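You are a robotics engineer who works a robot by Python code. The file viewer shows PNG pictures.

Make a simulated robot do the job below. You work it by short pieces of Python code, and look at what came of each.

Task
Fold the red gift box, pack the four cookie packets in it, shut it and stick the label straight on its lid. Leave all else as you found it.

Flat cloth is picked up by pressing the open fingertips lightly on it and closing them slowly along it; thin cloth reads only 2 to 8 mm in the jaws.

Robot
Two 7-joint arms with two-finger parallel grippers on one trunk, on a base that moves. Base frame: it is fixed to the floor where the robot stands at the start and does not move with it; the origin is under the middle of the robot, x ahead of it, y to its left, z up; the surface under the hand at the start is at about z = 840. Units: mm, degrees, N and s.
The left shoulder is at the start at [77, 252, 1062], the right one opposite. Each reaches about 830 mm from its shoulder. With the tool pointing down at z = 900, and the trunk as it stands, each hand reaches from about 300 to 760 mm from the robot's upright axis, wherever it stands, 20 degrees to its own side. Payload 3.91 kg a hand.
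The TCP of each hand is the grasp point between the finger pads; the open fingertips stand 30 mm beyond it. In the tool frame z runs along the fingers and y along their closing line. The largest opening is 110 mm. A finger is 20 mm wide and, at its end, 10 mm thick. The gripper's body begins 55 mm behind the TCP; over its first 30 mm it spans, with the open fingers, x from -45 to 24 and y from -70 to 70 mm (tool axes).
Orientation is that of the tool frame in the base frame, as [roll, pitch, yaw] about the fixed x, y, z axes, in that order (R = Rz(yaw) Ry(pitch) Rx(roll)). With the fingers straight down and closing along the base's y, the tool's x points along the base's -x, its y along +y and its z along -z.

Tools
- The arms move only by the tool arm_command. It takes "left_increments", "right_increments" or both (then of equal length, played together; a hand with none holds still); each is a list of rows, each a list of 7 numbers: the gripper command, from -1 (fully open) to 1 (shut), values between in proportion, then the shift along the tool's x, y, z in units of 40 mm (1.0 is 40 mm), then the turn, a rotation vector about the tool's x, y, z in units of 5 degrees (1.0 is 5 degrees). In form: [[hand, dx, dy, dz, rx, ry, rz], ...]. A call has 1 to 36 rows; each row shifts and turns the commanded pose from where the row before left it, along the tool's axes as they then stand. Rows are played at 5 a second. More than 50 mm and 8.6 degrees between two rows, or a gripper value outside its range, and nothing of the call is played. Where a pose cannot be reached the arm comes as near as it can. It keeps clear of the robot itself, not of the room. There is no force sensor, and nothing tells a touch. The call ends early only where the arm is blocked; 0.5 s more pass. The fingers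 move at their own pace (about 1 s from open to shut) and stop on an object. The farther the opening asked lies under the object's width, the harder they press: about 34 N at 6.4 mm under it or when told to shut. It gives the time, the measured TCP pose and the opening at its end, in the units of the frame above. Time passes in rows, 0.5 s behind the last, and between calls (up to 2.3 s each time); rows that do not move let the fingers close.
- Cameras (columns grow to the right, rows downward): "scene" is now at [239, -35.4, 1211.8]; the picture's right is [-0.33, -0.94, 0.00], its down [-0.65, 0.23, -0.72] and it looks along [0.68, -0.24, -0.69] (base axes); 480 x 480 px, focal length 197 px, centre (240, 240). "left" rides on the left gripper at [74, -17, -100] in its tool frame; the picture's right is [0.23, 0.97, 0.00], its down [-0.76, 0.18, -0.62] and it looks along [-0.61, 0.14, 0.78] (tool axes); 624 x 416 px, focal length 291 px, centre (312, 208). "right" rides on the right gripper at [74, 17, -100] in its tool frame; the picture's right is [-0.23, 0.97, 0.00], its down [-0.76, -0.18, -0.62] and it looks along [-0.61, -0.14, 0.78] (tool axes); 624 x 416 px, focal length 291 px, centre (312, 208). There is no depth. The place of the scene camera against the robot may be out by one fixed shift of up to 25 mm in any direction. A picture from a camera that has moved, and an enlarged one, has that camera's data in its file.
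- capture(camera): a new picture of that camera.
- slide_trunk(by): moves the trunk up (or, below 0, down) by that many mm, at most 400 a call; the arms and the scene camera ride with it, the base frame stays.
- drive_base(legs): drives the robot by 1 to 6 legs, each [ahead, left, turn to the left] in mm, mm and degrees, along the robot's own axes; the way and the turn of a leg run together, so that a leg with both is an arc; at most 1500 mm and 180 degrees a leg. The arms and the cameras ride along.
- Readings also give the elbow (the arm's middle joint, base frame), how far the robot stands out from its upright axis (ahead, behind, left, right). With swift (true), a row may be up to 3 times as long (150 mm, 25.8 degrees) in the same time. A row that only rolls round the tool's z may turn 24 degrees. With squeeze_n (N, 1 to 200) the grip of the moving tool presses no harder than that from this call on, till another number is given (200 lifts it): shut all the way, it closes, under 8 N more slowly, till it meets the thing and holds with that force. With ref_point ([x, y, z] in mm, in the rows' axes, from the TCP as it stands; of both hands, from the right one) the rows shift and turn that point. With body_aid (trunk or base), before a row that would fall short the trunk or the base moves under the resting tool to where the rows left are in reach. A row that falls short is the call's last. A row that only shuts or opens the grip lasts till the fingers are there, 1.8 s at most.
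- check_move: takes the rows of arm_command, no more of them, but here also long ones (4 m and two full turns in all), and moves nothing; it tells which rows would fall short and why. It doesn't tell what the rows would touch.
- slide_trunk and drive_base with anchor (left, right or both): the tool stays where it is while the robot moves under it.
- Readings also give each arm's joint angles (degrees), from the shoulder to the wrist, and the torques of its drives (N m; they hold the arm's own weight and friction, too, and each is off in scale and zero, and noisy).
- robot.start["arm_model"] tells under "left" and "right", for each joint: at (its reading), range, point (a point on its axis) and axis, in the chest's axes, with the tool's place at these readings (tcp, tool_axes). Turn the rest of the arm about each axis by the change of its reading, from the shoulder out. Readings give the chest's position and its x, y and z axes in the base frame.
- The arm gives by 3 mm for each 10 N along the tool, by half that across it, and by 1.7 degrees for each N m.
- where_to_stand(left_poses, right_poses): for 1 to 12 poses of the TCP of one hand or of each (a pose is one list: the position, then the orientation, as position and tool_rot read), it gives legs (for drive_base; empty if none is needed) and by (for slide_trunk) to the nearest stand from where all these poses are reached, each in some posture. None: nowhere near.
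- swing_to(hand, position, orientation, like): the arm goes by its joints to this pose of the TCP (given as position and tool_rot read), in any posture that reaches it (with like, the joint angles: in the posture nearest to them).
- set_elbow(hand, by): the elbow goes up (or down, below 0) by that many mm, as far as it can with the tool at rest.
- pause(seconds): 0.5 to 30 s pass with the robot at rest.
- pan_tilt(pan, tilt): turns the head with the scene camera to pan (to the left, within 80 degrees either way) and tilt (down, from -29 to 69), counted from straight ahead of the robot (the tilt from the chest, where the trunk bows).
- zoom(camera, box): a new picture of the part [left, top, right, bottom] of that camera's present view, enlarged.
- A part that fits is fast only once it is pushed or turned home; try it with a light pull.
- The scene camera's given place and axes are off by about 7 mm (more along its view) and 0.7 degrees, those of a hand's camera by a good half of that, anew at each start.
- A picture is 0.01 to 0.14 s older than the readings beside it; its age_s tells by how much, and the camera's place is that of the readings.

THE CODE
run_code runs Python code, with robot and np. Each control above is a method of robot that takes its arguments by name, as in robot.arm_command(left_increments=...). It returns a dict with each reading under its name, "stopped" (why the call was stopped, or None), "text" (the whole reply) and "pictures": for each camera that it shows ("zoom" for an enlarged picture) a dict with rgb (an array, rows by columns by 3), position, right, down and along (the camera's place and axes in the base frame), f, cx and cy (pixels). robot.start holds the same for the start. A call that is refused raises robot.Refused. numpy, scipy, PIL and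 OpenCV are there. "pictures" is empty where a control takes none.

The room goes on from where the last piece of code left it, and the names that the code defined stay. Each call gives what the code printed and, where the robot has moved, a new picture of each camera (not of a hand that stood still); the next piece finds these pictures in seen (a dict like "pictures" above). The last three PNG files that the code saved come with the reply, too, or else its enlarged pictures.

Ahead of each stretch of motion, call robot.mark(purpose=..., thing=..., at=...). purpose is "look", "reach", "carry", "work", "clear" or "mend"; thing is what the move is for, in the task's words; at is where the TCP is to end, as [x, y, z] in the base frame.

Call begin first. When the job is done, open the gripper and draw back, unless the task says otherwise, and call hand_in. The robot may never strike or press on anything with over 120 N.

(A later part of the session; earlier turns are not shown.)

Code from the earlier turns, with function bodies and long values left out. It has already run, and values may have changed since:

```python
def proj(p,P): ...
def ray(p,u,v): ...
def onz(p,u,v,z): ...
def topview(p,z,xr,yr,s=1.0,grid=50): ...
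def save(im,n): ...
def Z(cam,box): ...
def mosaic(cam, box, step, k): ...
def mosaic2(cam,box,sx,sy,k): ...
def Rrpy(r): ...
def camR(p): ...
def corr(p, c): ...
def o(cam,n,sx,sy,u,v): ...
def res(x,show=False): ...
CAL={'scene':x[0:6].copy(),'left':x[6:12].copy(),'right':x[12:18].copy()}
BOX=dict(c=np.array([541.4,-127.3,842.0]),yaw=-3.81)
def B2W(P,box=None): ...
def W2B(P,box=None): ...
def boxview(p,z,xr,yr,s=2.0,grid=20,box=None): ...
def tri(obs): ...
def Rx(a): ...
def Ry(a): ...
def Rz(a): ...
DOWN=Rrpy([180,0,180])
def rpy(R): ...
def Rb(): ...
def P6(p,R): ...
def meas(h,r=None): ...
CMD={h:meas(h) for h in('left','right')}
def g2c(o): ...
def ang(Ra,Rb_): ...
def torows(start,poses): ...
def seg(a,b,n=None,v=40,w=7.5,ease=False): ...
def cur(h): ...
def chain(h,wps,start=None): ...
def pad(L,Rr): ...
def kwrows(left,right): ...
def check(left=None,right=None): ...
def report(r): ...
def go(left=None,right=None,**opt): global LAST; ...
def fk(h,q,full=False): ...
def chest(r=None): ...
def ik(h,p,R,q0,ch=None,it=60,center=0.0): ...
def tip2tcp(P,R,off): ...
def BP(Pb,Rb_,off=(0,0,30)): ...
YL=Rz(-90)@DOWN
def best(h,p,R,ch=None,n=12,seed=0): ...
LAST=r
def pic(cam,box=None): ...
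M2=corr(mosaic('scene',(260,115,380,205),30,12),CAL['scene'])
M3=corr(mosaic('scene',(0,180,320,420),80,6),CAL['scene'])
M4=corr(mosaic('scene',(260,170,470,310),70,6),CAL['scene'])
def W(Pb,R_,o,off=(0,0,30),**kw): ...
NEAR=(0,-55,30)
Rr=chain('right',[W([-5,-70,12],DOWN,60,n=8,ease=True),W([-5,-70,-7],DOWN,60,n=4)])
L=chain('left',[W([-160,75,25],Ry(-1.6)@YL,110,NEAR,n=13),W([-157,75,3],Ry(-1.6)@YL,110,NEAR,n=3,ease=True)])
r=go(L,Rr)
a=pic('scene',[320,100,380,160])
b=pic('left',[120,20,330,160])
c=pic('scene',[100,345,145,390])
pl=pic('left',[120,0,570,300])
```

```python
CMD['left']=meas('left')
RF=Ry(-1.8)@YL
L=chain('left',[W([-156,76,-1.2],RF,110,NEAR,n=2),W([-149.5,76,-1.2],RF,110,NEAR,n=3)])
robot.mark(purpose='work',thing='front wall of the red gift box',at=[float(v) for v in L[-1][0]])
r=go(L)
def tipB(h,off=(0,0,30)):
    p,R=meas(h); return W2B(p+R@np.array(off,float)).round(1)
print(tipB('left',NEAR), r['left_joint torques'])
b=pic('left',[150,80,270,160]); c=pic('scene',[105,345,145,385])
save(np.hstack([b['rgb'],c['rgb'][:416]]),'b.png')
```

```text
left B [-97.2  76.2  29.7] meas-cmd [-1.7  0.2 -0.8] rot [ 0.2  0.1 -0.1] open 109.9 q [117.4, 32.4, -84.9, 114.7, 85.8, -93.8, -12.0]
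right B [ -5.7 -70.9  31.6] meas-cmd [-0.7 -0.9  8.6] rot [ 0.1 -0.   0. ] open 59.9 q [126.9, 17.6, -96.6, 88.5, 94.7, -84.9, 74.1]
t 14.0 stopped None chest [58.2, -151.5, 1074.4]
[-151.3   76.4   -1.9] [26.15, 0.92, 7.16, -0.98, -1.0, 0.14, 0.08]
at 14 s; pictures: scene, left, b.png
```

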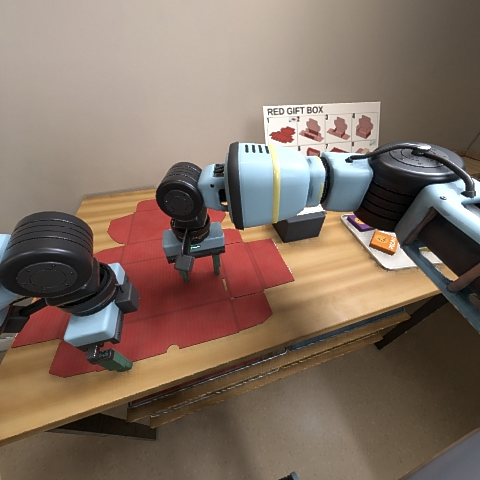

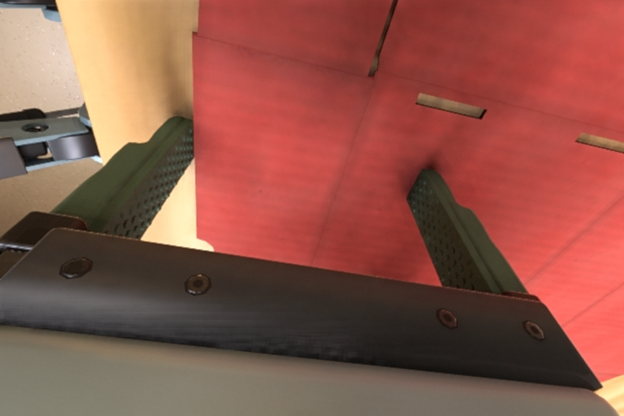

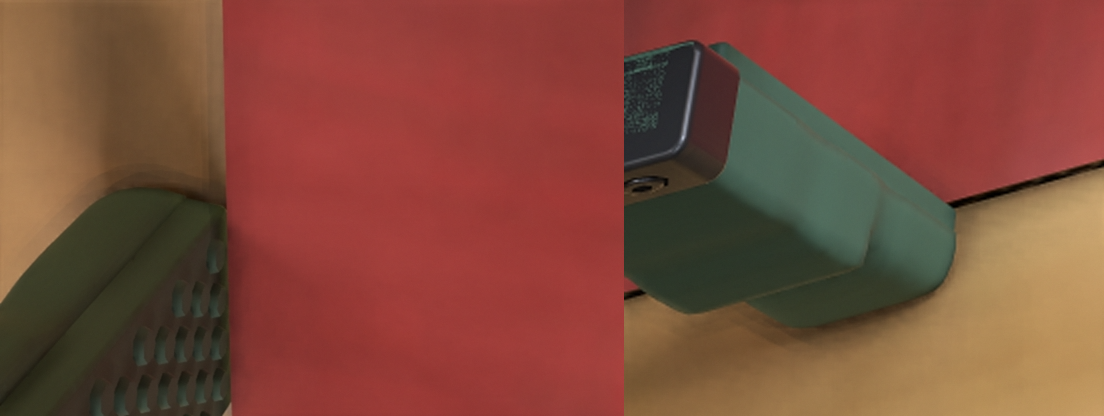

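```python
LOG=[LAST]
_go=go
def go(left=None,right=None,**opt):
    r=_go(left,right,**opt); LOG.append({k:v for k,v in r.items() if k!='pictures'}); return r
wps=[]
for th,rho in [(2,70.0),(5,69.7),(10,69.5),(16,69.4),(23,69.3),(30,69.2),(37,69.1),(44,69.0)]:
    t=np.radians(th)
    wps.append(W([-79-rho*np.cos(t),76,-1.2+rho*np.sin(t)],Ry(-1.8-th*0.2)@YL,110,NEAR,n=1))
L=chain('left',wps)
robot.mark(purpose='work',thing='front wall of the red gift box',at=[float(v) for v in L[-1][0]])
r=go(L)
print(tipB('left',NEAR), r['left_joint torques'])
c=pic('scene',[40,240,280,400])
save(c['rgb'],'b.png')
```

```text
left B [-80.1  75.7  84.5] meas-cmd [-0.  -0.3 -1.8] rot [-0.  -0.3  0.1] open 109.9 q [122.5, 32.7, -81.4, 117.0, 83.5, -95.9, -10.3]
right B [ -5.2 -70.8  31.6] meas-cmd [-0.2 -0.8  8.6] rot [0.  0.1 0. ] open 59.6 q [126.9, 17.6, -96.6, 88.5, 94.7, -84.9, 74.3]
t 16.6 stopped None chest [58.5, -151.5, 1074.4]
[-128.4   75.7   44.6] [24.0, 0.59, 6.02, -0.34, -0.24, -0.16, -0.04]
at 17 s; pictures: scene, left, b.png
```

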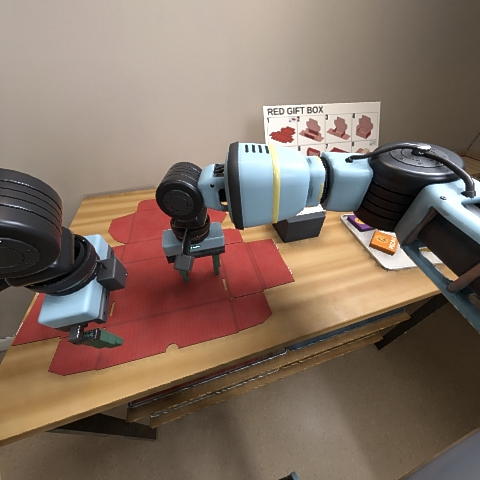

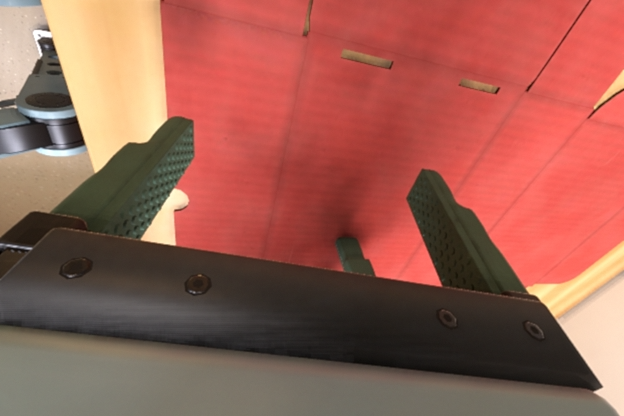

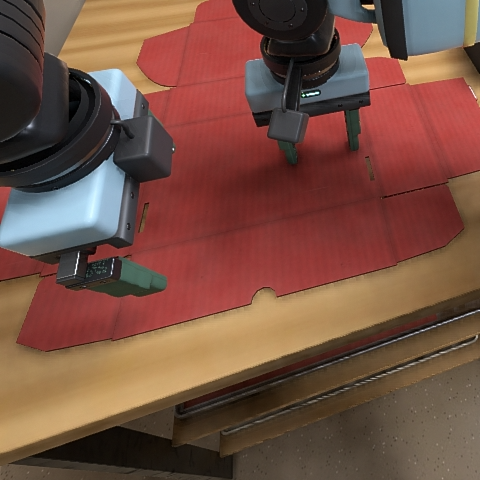

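```python
M5=corr(mosaic('scene',(40,240,280,400),80,6),CAL['scene'])
save(M5['rgb'],'m.png')
save(boxview(M5,0,(-200,100),(-240,240),3,20),'top.png')
pl=pic('left',[120,0,570,300])
save(boxview(pl,0,(-190,20),(-40,200),4,10),'top2.png')
```

```text
at 17 s; pictures: m.png, top.png, top2.png
```

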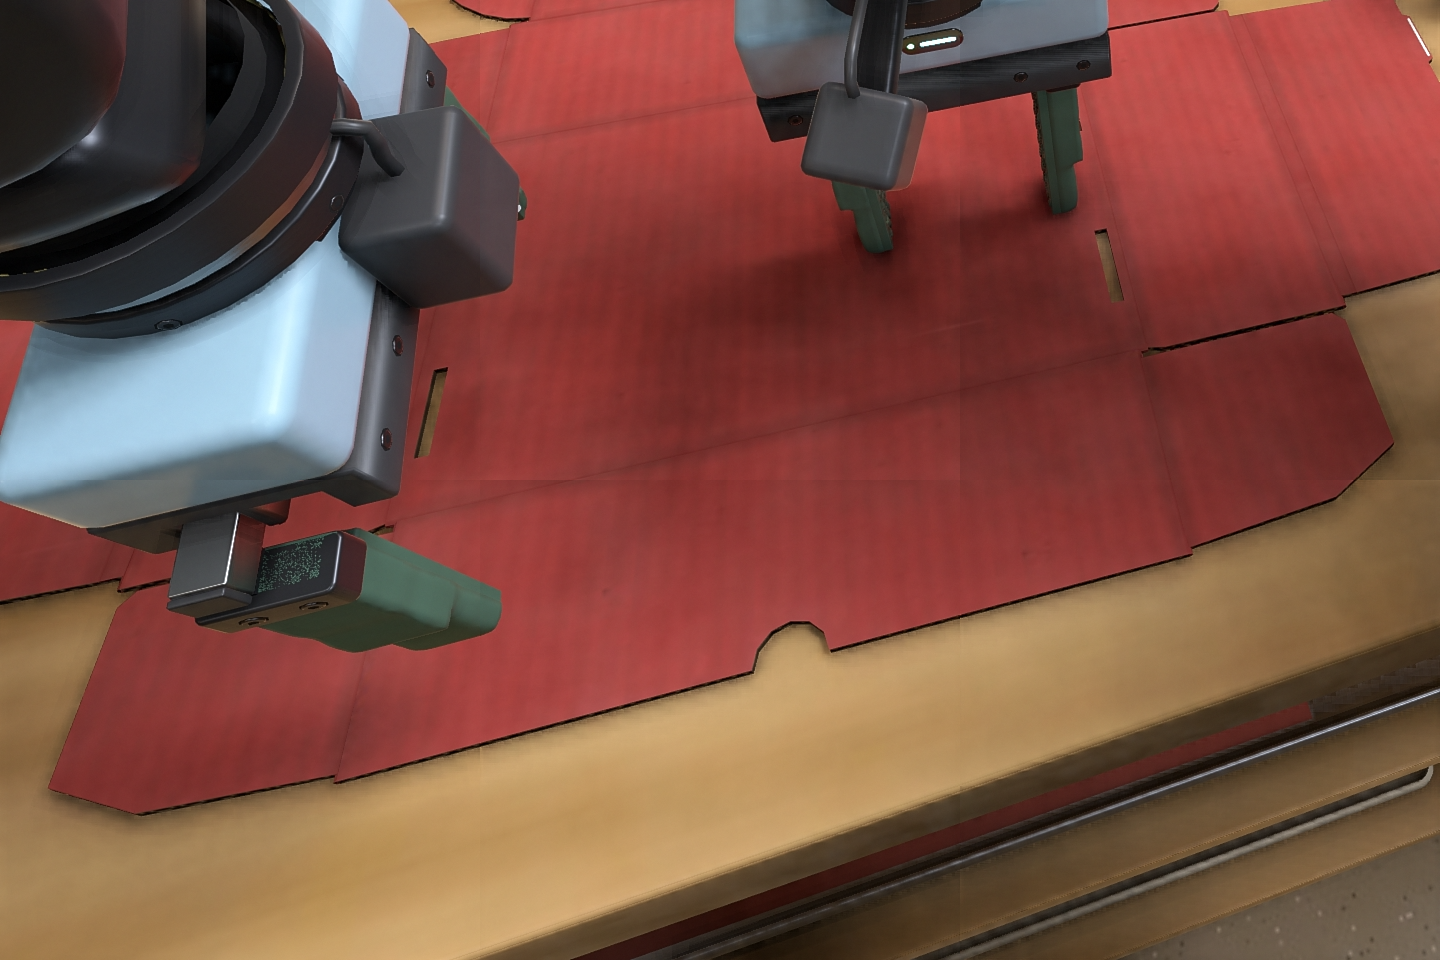

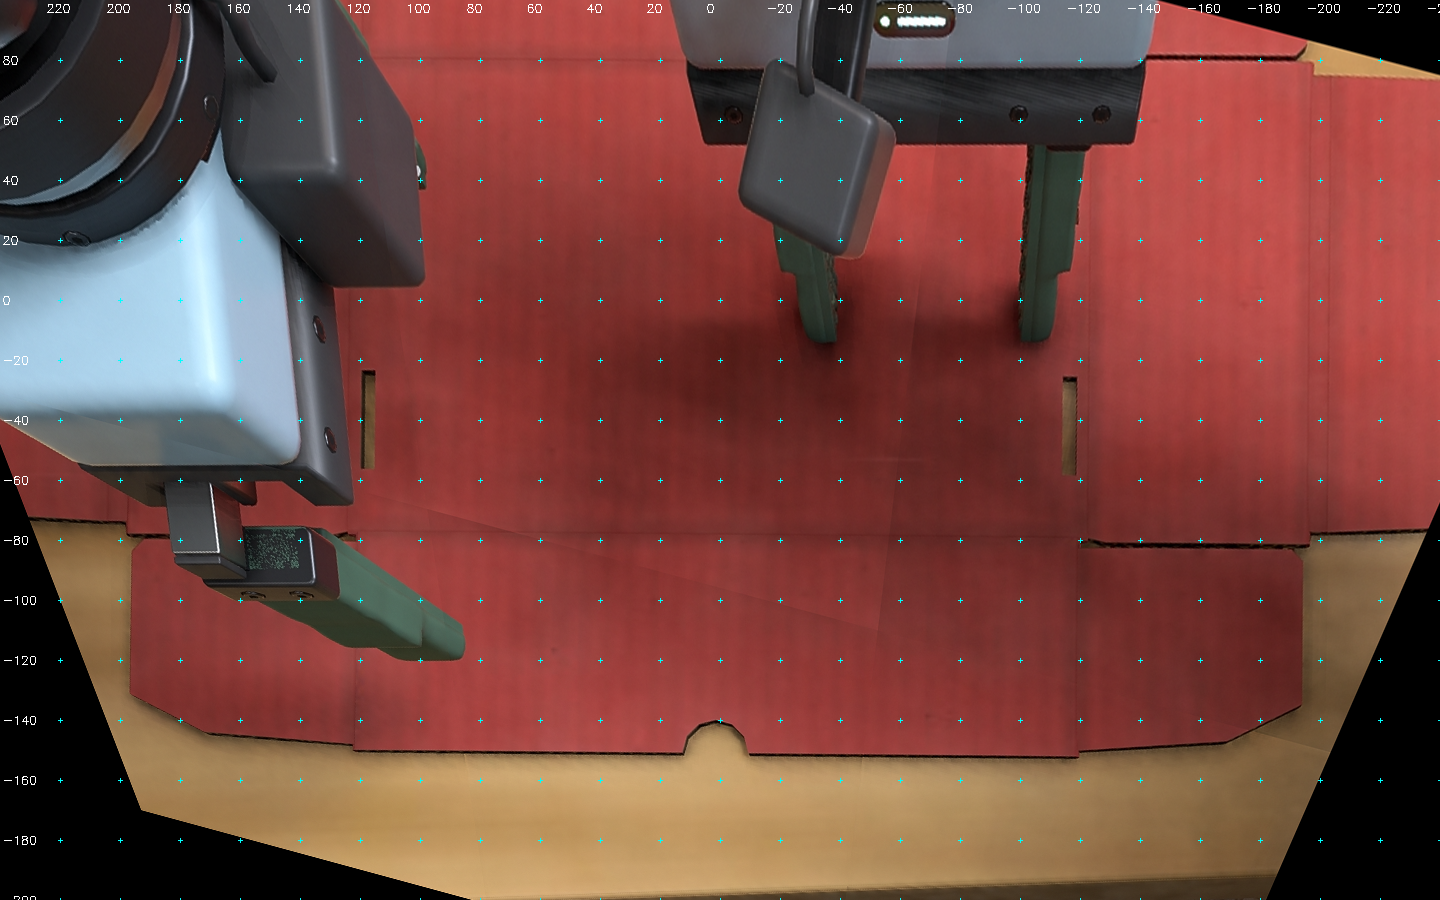

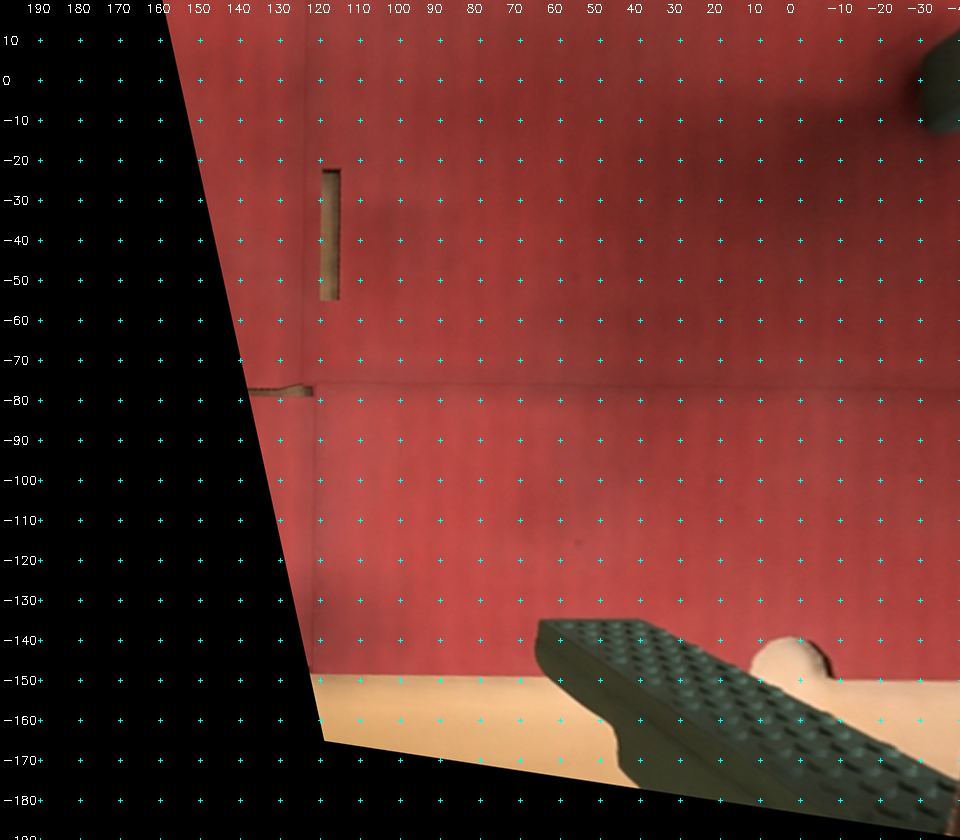

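```python
def force(h,r1,r0):
    # wrench estimate (base frame) from torque change, ignoring gravity change
    q=np.array(r1[h+'_joint angles']); P,S,pts,axs=fk(h,q,True); c,C=chest(r1)
    tip=P+S@[0,0,30]
    J=np.cross(axs,tip-pts)/1000
    dt=np.array(r1[h+'_joint torques'])-np.array(r0[h+'_joint torques'])
    w=np.array([.5,.6,1,1,3,3,1])
    F=np.linalg.lstsq(J*w[:,None],dt*w,rcond=None)[0]
    return ((C@F)@Rb()).round(1)
RF=Ry(-1.8)@YL
L=chain('left',[W([-155,60,14],RF,110,NEAR,n=2),W([-156,60,-4.5],RF,110,NEAR,n=3,ease=True)])
Rr=chain('right',[W([-5,-70,-12],DOWN,60,n=3)])
robot.mark(purpose='mend',thing='front wall of the red gift box',at=[float(v) for v in L[-1][0]])
r=go(L,Rr)
print(tipB('left',NEAR), r['left_joint torques'],r['right_joint torques'])
b=pic('left',[150,80,270,160]); c=pic('scene',[115,345,155,385])
save(np.hstack([b['rgb'],c['rgb'][:416]]),'b.png')
```

```text
left B [-100.6   58.7   29.8] meas-cmd [ 1.3 -1.3  2.6] rot [-0.1  0.1  0.1] open 109.9 q [117.2, 30.0, -84.8, 114.6, 85.5, -93.9, -9.5]
right B [ -5.4 -70.8  31.5] meas-cmd [-0.4 -0.8 13.5] rot [ 0.1 -0.3  0. ] open 59.6 q [126.8, 17.6, -96.6, 88.5, 94.4, -84.8, 74.4]
t 17.8 stopped None chest [57.1, -151.2, 1074.5]
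[-154.7   58.6   -1.8] [18.94, -0.66, 4.45, 0.88, -0.13, 0.05, 0.07] [6.82, -1.31, 0.81, -0.09, 0.38, 0.19, -0.07]
at 18 s; pictures: scene, left, b.png
```

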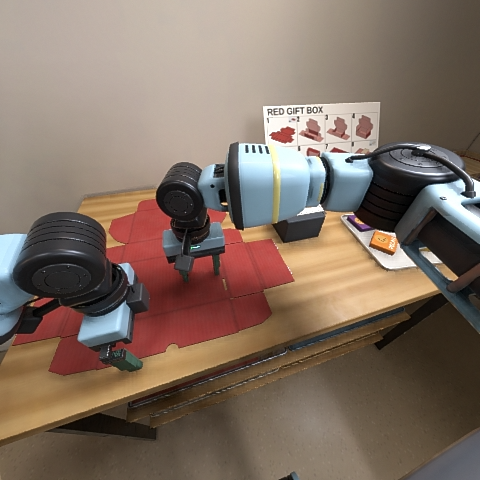

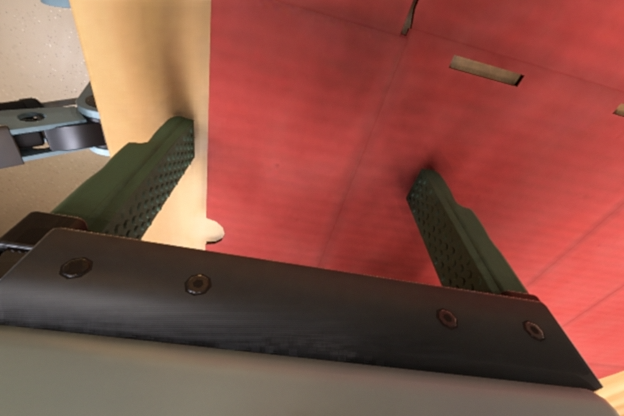

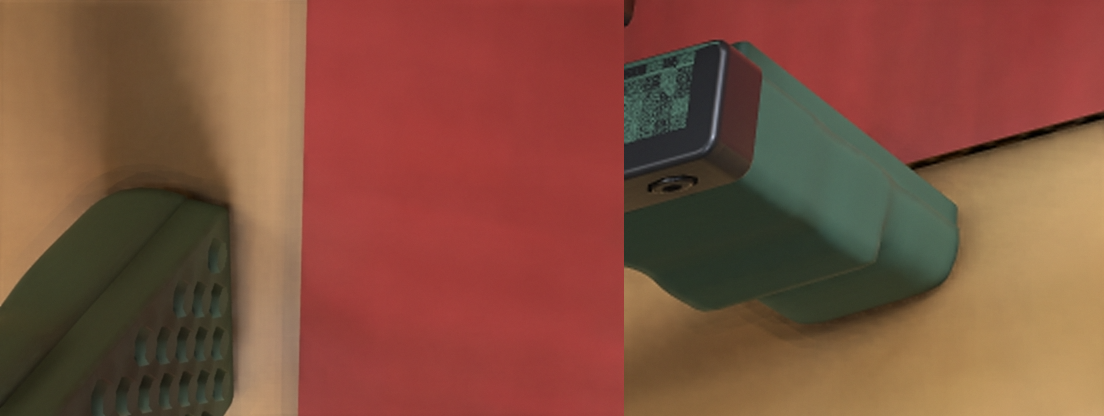

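```python
RF=Ry(-3.2)@YL
L=chain('left',[W([-152,60,-3.6],RF,110,NEAR,n=2),W([-145.5,60,-3.0],RF,110,NEAR,n=3)])
robot.mark(purpose='work',thing='front wall of the red gift box',at=[float(v) for v in L[-1][0]])
r=go(L)
print(tipB('left',NEAR), r['left_joint torques'],r['right_joint torques'], force('left',LOG[-1],LOG[-3]))
b=pic('left',[150,80,270,160]); c=pic('scene',[115,342,155,382])
save(np.hstack([b['rgb'],c['rgb'][:416]]),'b.png')
```

```text
left B [-95.7  59.7  29.6] meas-cmd [-3.4 -0.3 -0.4] rot [ 0.2  1.2 -0.2] open 110.2 q [117.3, 29.6, -84.8, 113.3, 85.3, -93.9, -10.8]
right B [ -5.4 -70.8  31.5] meas-cmd [-0.4 -0.8 13.5] rot [ 0.2 -0.4 -0.1] open 59.6 q [126.8, 17.6, -96.6, 88.5, 94.4, -84.8, 74.4]
t 19.1 stopped None chest [56.6, -151.2, 1074.4]
[-149.6   59.9   -2.3] [25.29, 1.29, 6.2, -3.66, -2.16, 0.17, 0.05] [6.65, -1.71, 0.64, 0.71, 0.63, 0.01, 0.01] [ 9.4  0.1 -3. ]
at 19 s; pictures: scene, left, b.png
```

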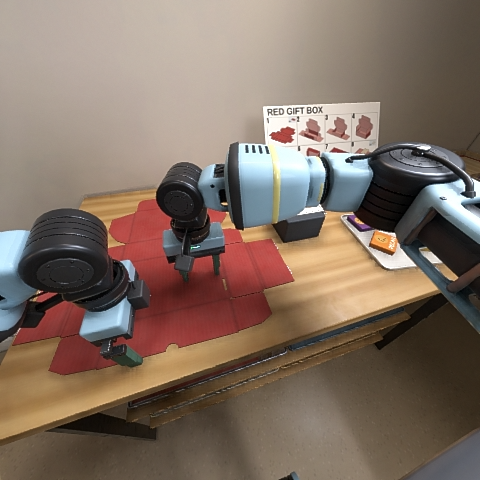

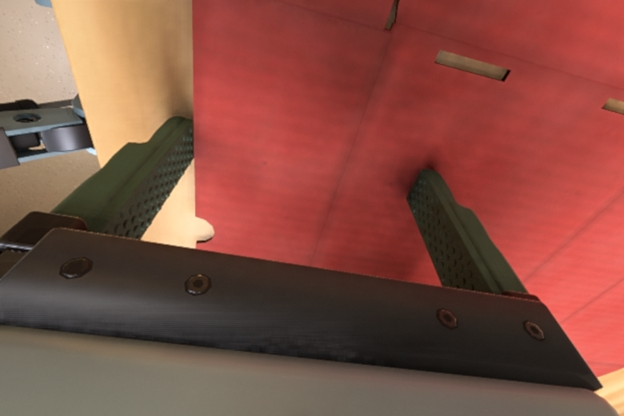

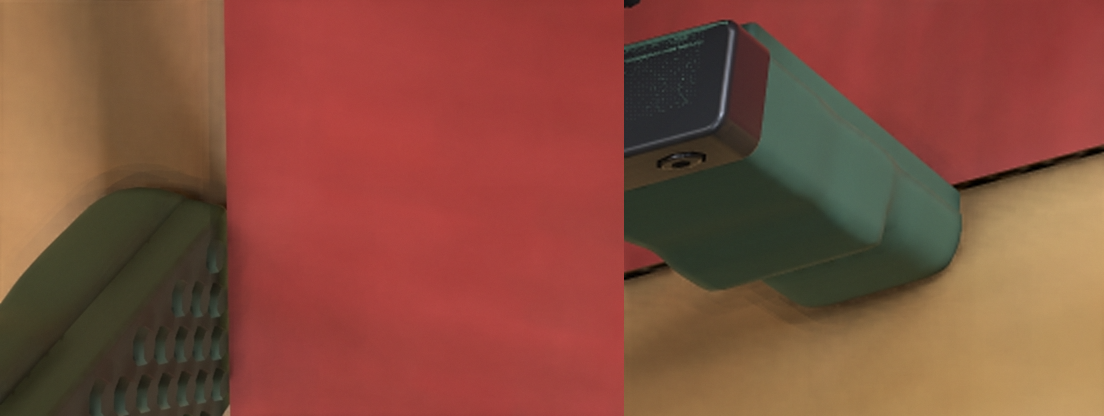

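```python
L=chain('left',[W([-145.0,60,2],RF,110,NEAR,n=1),W([-144.0,60,9],RF,110,NEAR,n=1)])
r=go(L)
print(tipB('left',NEAR), r['left_joint torques'],r['right_joint torques'], force('left',LOG[-1],LOG[1]))
b=pic('left',[150,80,270,160]); c=pic('scene',[110,335,160,385])
save(np.hstack([b['rgb'],c['rgb'][:416]]),'b.png')
```

```text
left B [-95.1  60.8  39. ] meas-cmd [-4.3  0.8 -3. ] rot [ 0.3  0.6 -0.4] open 110.2 q [118.1, 29.5, -84.2, 113.4, 85.7, -94.7, -10.7]
right B [ -4.3 -69.3  30. ] meas-cmd [ 0.7  0.7 12. ] rot [ 0.1 -0.3 -0.4] open 59.7 q [126.8, 17.7, -96.6, 88.5, 94.4, -84.8, 74.5]
t 19.9 stopped None chest [56.9, -151.0, 1074.4]
[-148.6   61.4    6.5] [28.72, 1.11, 7.69, -3.02, -1.53, 0.23, 0.17] [7.23, -1.48, 1.09, 1.08, 0.66, 0.05, -0.06] [ 6.6 -0.4  3.8]
at 20 s; pictures: scene, left, b.png
```

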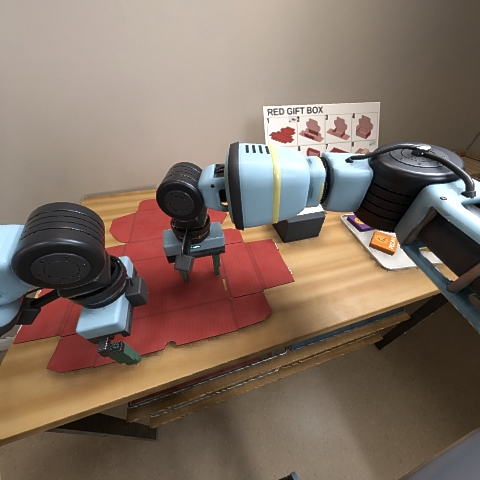

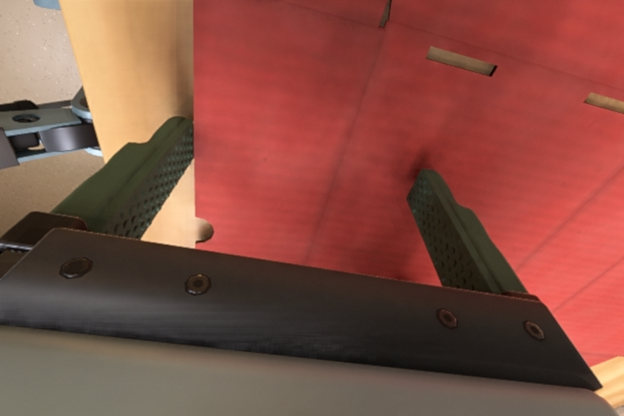

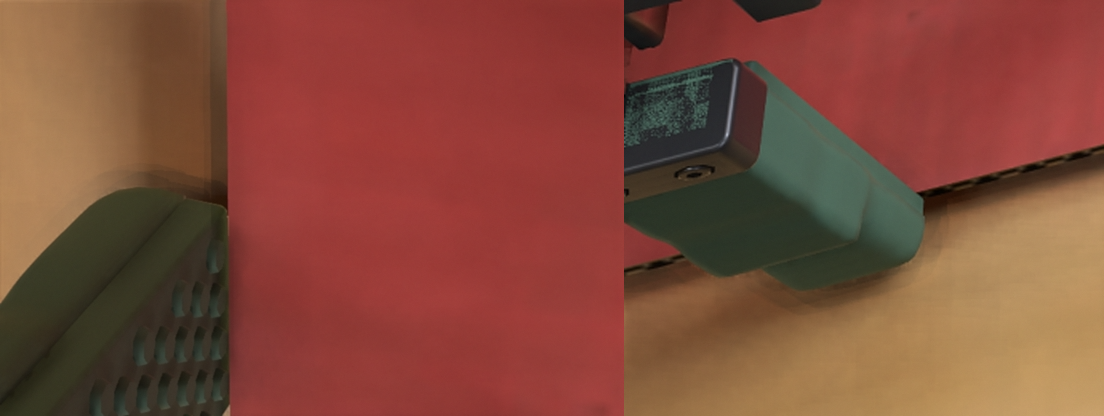

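```python
wps=[]
for th,rho in [(14,67.4),(21,67.1),(29,66.8),(38,66.4),(47,66.0),(56,65.6)]:
    t=np.radians(th)
    wps.append(W([-77-rho*np.cos(t),60,-1+rho*np.sin(t)],RF,110,NEAR,n=1))
L=chain('left',wps)
robot.mark(purpose='work',thing='front wall of the red gift box',at=[float(v) for v in L[-1][0]])
r=go(L)
print(tipB('left',NEAR), r['left_joint torques'],r['right_joint torques'], force('left',LOG[-1],LOG[1]))
b=pic('left',[120,60,300,180]); c=pic('scene',[80,290,180,390])
save(np.hstack([b['rgb'],c['rgb'][:416]]),'b.png')
```

```text
left B [-62.   59.3  85.8] meas-cmd [-1.5 -0.7 -0.6] rot [ 0.1 -0.1  0.1] open 110.2 q [122.7, 27.5, -82.0, 105.8, 89.6, -97.1, -15.6]
right B [ -3.9 -69.3  30. ] meas-cmd [ 1.1  0.7 12. ] rot [ 0.1 -0.4 -0.3] open 59.6 q [127.3, 17.5, -97.7, 88.4, 94.9, -83.9, 74.5]
t 21.6 stopped None chest [56.7, -150.6, 1075.5]
[-115.2   59.3   52.7] [25.51, 0.96, 6.43, -0.31, -0.1, -0.13, 0.03] [6.58, -1.77, 0.28, 0.74, 0.79, 0.01, -0.2] [-0.6 -0.   2. ]
at 22 s; pictures: scene, left, b.png
```

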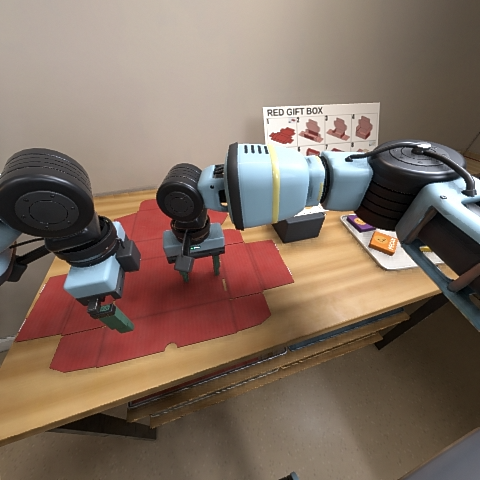

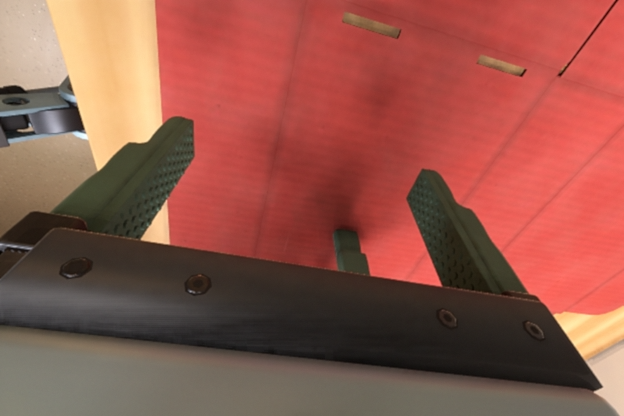

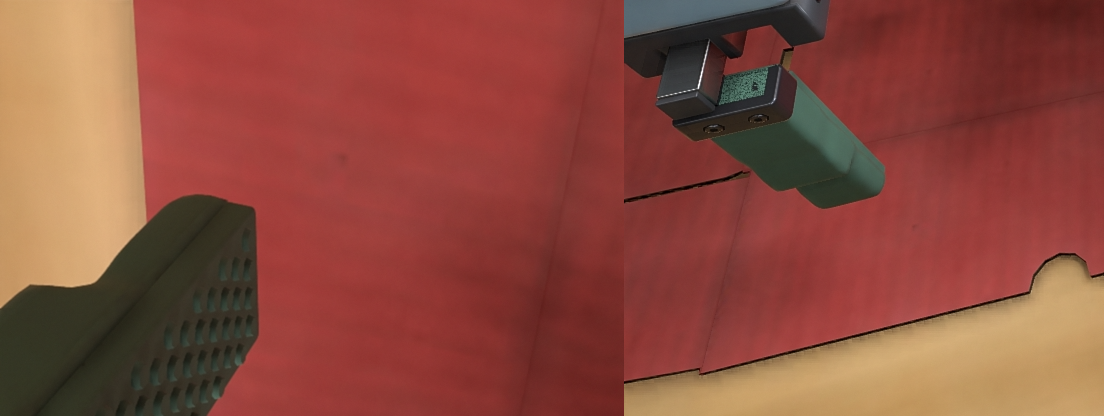

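```python
M5=corr(mosaic('scene',(0,220,320,380),80,6),CAL['scene'])
save(boxview(M5,0.3,(-220,140),(-300,300),2.5,20),'top.png')
for l in LOG: print(l['clock'],l['left_joint torques'],l['left_joint angles'])
```

```text
14.0 [26.15, 0.92, 7.16, -0.98, -1.0, 0.14, 0.08] [117.4, 32.4, -84.9, 114.7, 85.8, -93.8, -12.0]
16.6 [24.0, 0.59, 6.02, -0.34, -0.24, -0.16, -0.04] [122.5, 32.7, -81.4, 117.0, 83.5, -95.9, -10.3]
17.8 [18.94, -0.66, 4.45, 0.88, -0.13, 0.05, 0.07] [117.2, 30.0, -84.8, 114.6, 85.5, -93.9, -9.5]
19.1 [25.29, 1.29, 6.2, -3.66, -2.16, 0.17, 0.05] [117.3, 29.6, -84.8, 113.3, 85.3, -93.9, -10.8]
19.9 [28.72, 1.11, 7.69, -3.02, -1.53, 0.23, 0.17] [118.1, 29.5, -84.2, 113.4, 85.7, -94.7, -10.7]
21.6 [25.51, 0.96, 6.43, -0.31, -0.1, -0.13, 0.03] [122.7, 27.5, -82.0, 105.8, 89.6, -97.1, -15.6]
at 22 s; pictures: top.png
```

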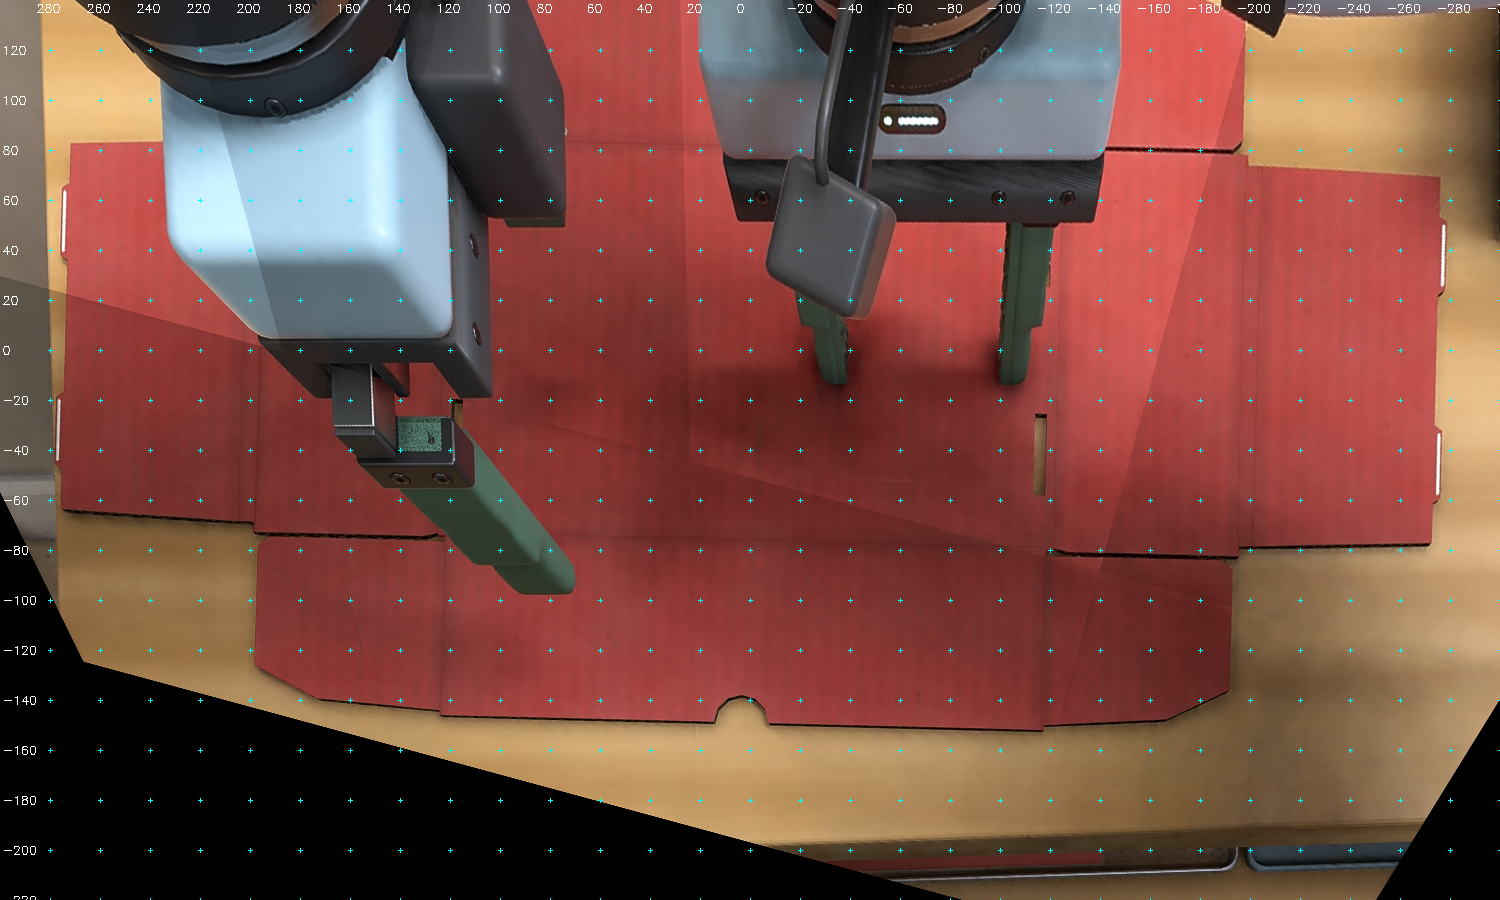

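```python
# new blank pose from the rectified picture (old box frame coordinates)
def refit(pairs,box=None):
    # pairs: (model xy, seen xy in old box frame)
    A=np.array([p[0] for p in pairs],float); Bm=np.array([p[1] for p in pairs],float)
    a0,b0=A.mean(0),Bm.mean(0); H=(A-a0).T@(Bm-b0); th=np.arctan2(H[0,1]-H[1,0],H[0,0]+H[1,1])
    R=Rz(np.degrees(th))[:2,:2]; t=b0-R@a0
    print('shift',t.round(1),'turn',round(np.degrees(th),2),'res',np.abs(A@R.T+t-Bm).max().round(1))
    return dict(c=B2W([t[0],t[1],0]),yaw=BOX['yaw']+np.degrees(th))
f=lambda u,v:(140-v/2.5,300-u/2.5)
NB=refit([((-73.1,274.1),f(62,510)),((73.1,274.1),f(71,143)),((-73.1,-274.1),f(1431,544)),((73.1,-274.1),f(1440,177)),((-151.8,120.6),f(440,715)),((-151.8,-120.6),f(1044,730))])
BOX.update(NB); BOX['c'][2]=842.3; print(BOX)
# table edges
Mt=corr(mosaic('scene',(0,160,480,480),160,3),CAL['scene'])
save(topview(Mt,840.3,(300,950),(-500,220),1.6),'top.png')
```

```text
shift [ 2.7 -0.5] turn -1.42 res 0.4
{'c': array([ 544.02, -127.93,  842.3 ]), 'yaw': np.float64(-5.226657927322426)}
at 22 s; pictures: top.png
```

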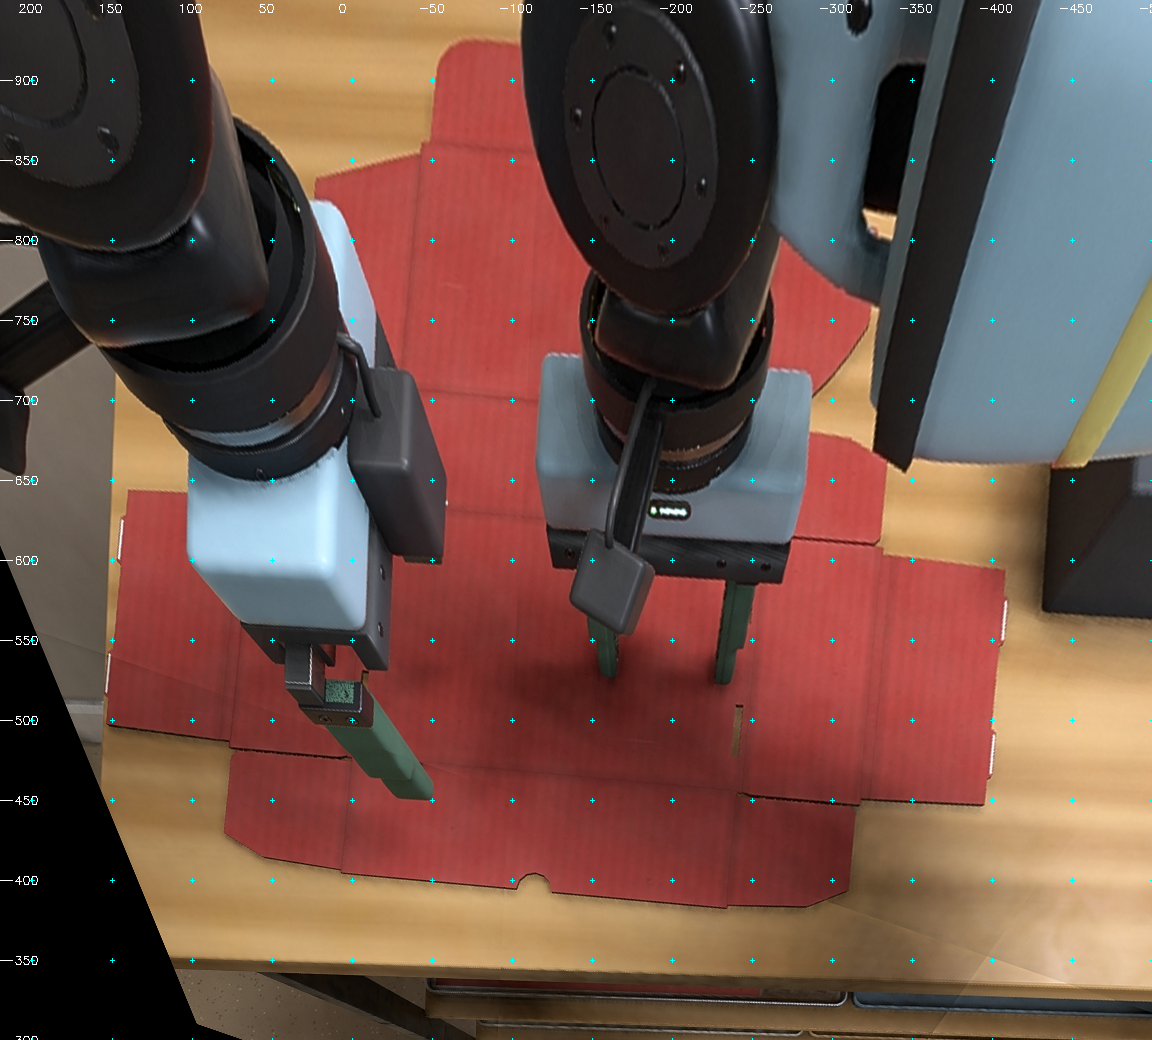

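```python
def carry_pose(pose,b0,b1):
    # pose that rides with the box from b0 to b1
    p,R=pose[:2]; D=Rz(b1['yaw']-b0['yaw'])
    return b1['c']+D@(p-b0['c']),D@R
OLD=dict(c=BOX['c'].copy(),yaw=BOX['yaw'])
NEW=dict(c=np.array([472.,-125.,842.3]),yaw=-1.5)
pr,Rr_=carry_pose(CMD['right'],OLD,NEW)
BOX.update(NEW)
for t in (10,20,30):
  for by in (60,):
    Rt=Ry(-t)@YL
    L=chain('left',[W([-175,by,30],Rt,110,NEAR),W([-165,by,-18],Rt,110,NEAR),W([-146,by,-18],Rt,110,NEAR)])
    print(t,by,L[-1][0].round()); check(L)
check(None,chain('right',[(pr,Rr_,60)]))
BOX.update(OLD)
```

```text
10 60 [377. -62. 863.]
every row is in reach
20 60 [369. -62. 871.]
every row is in reach
30 60 [360. -62. 878.]
left hand would fall short: row 4 (row 4: joint 4 at its end (1 is at the shoulder); short by 25.0 mm and 4.0 degrees; the last pose is in reach with the trunk moved by 50.0 mm; with body_aid the robot looks for a place from which the rows are in reach)
every row is in reach
at 22 s; pictures: scene
```

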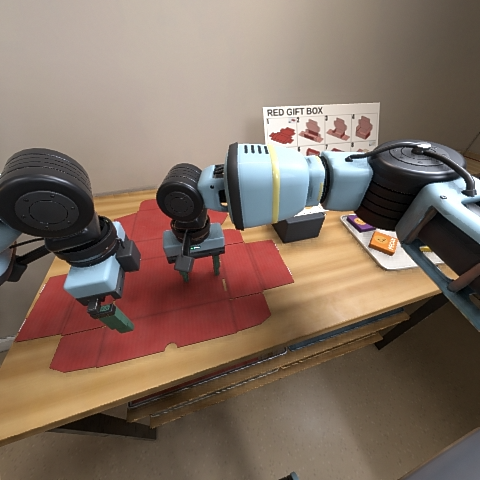

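```python
p0,R0=CMD['right']
up=np.array([0,0,4.5])
Rr=chain('right',[(p0+up,R0,60,dict(n=1)),(pr+up,Rr_,60,dict(n=5,ease=True)),(pr,Rr_,60,dict(n=1))])
BOX.update(NEW)
R20=Ry(-20)@YL
L=chain('left',[W([-168,62,25],R20,110,NEAR,n=5),W([-160,62,-17],R20,110,NEAR,n=3,ease=True)])
check(L,Rr)
robot.mark(purpose='mend',thing='red gift box',at=[float(v) for v in pr])
r=go(L,Rr)
M5=corr(mosaic('scene',(0,240,320,480),80,6),CAL['scene'])
save(boxview(M5,0,(-220,140),(-300,300),2.5,20),'top.png')
```

```text
every row is in reach
left B [-118.8   60.8   28.2] meas-cmd [-0.3 -1.2 -1.8] rot [ 0.1 -0.3  0.1] open 110.2 q [120.1, 28.8, -90.0, 142.1, 68.8, -98.4, 20.3]
right B [ -2.9 -69.8  30.9] meas-cmd [ 3.1 -0.1 13.2] rot [ 0.1 -0.7  0.2] open 59.7 q [130.2, 20.9, -97.8, 104.2, 95.0, -83.1, 82.5]
t 23.9 stopped None chest [60.9, -150.3, 1067.9]
at 24 s; pictures: scene, right, left, top.png
```

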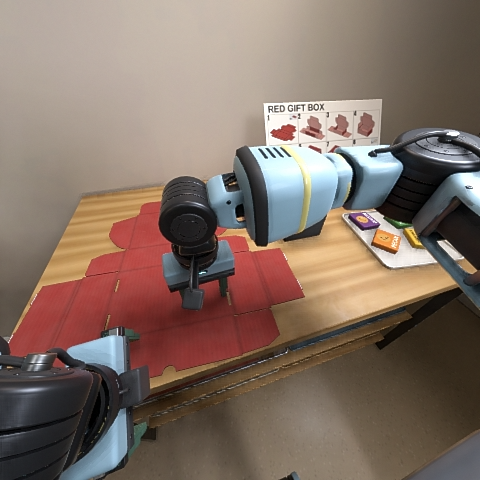

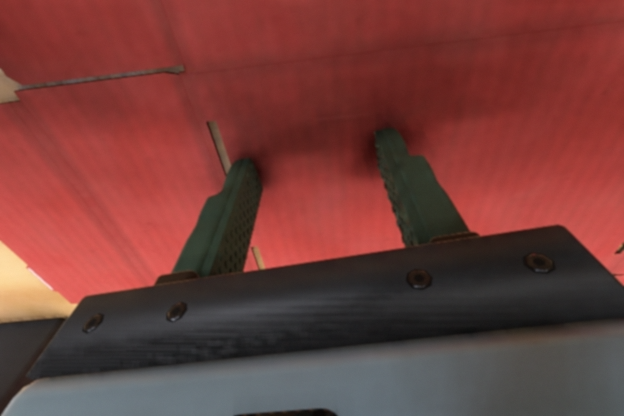

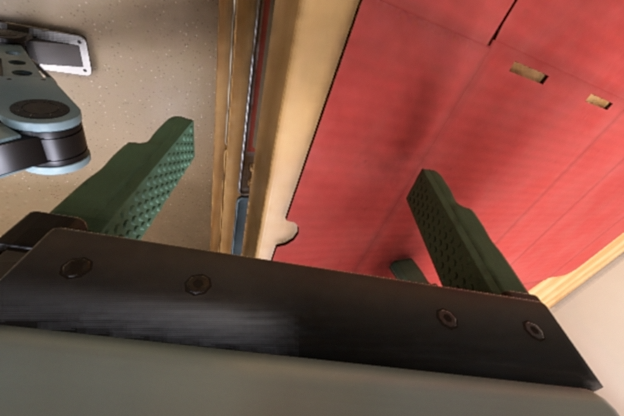

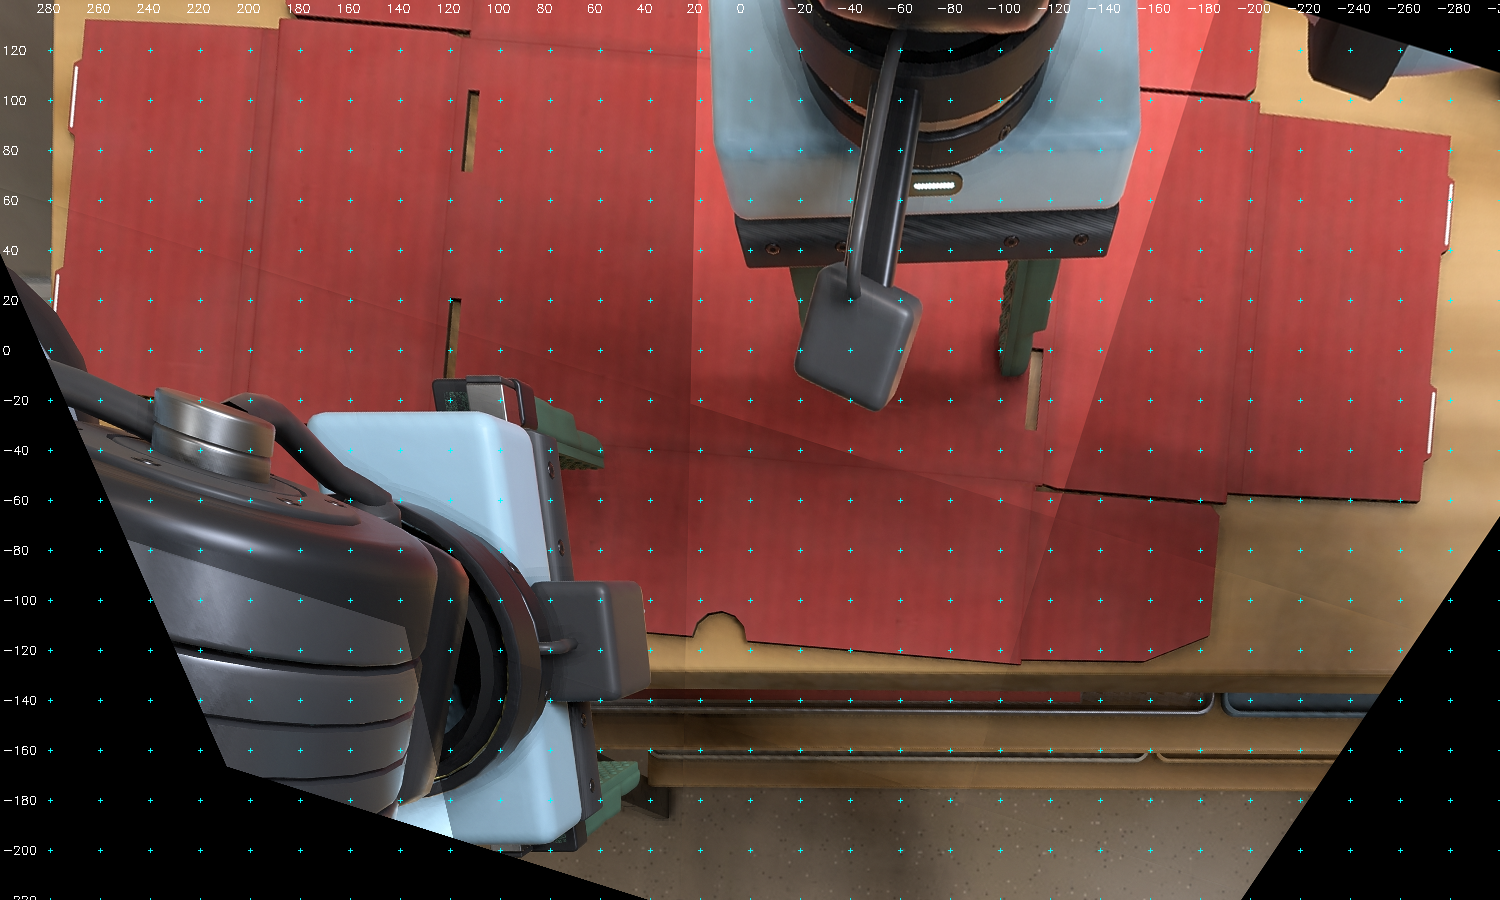

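```python
TARGET=dict(c=BOX['c'].copy(),yaw=BOX['yaw'])
NB=refit([((73.1,274.1),f(85,19)),((-73.1,-274.1),f(1419,501)),((73.1,-274.1),f(1451,136)),((-151.8,-120.6),f(1020,663)),((-133.8,-194.8),f(1208,636))])
BOX.update(NB); print(BOX, tipB('right'))
CORN=(10,0,30)
RP=Ry(-25)@DOWN
b0=dict(c=BOX['c'].copy(),yaw=BOX['yaw'])
p0,R0=CMD['right']
pa,Ra=BP([25,-70,-7],RP,CORN)
pb,Rb2=carry_pose((pa,Ra),b0,TARGET)
Rr=chain('right',[(p0+[2,0,19],R0,60,dict(n=1)),W([25,-70,6],RP,60,CORN,n=4),(pa,Ra,60,dict(n=2)),(pb,Rb2,60,dict(n=5))])
check(None,Rr)
robot.mark(purpose='mend',thing='red gift box',at=[float(v) for v in pb])
r=go(None,Rr)
BOX.update(TARGET)
M5=corr(mosaic('scene',(0,240,320,480),80,6),CAL['scene'])
save(boxview(M5,0,(-220,140),(-300,300),2.5,20),'top.png')
```

```text
shift [36.1 -0.8] turn -4.93 res 0.4
{'c': array([ 508.05, -126.78,  842.3 ]), 'yaw': np.float64(-6.432871535708795)} [-32.5 -72.    0.9]
every row is in reach
left B [-158.7   49.8   28.7] meas-cmd [ 0.8  0.5 -1.3] rot [ 0.1 -0.3  0.1] open 110.2 q [119.9, 28.9, -90.2, 142.0, 68.5, -98.3, 20.2]
right B [ -4.7 -69.5  31.9] meas-cmd [4.  0.7 7.5] rot [ 0.2 -1.1 -0.2] open 59.8 q [133.4, 20.8, -104.0, 115.0, 68.7, -79.7, 99.7]
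t 26.7 stopped None chest [60.0, -150.3, 1070.2]
at 27 s; pictures: scene, right, top.png
```

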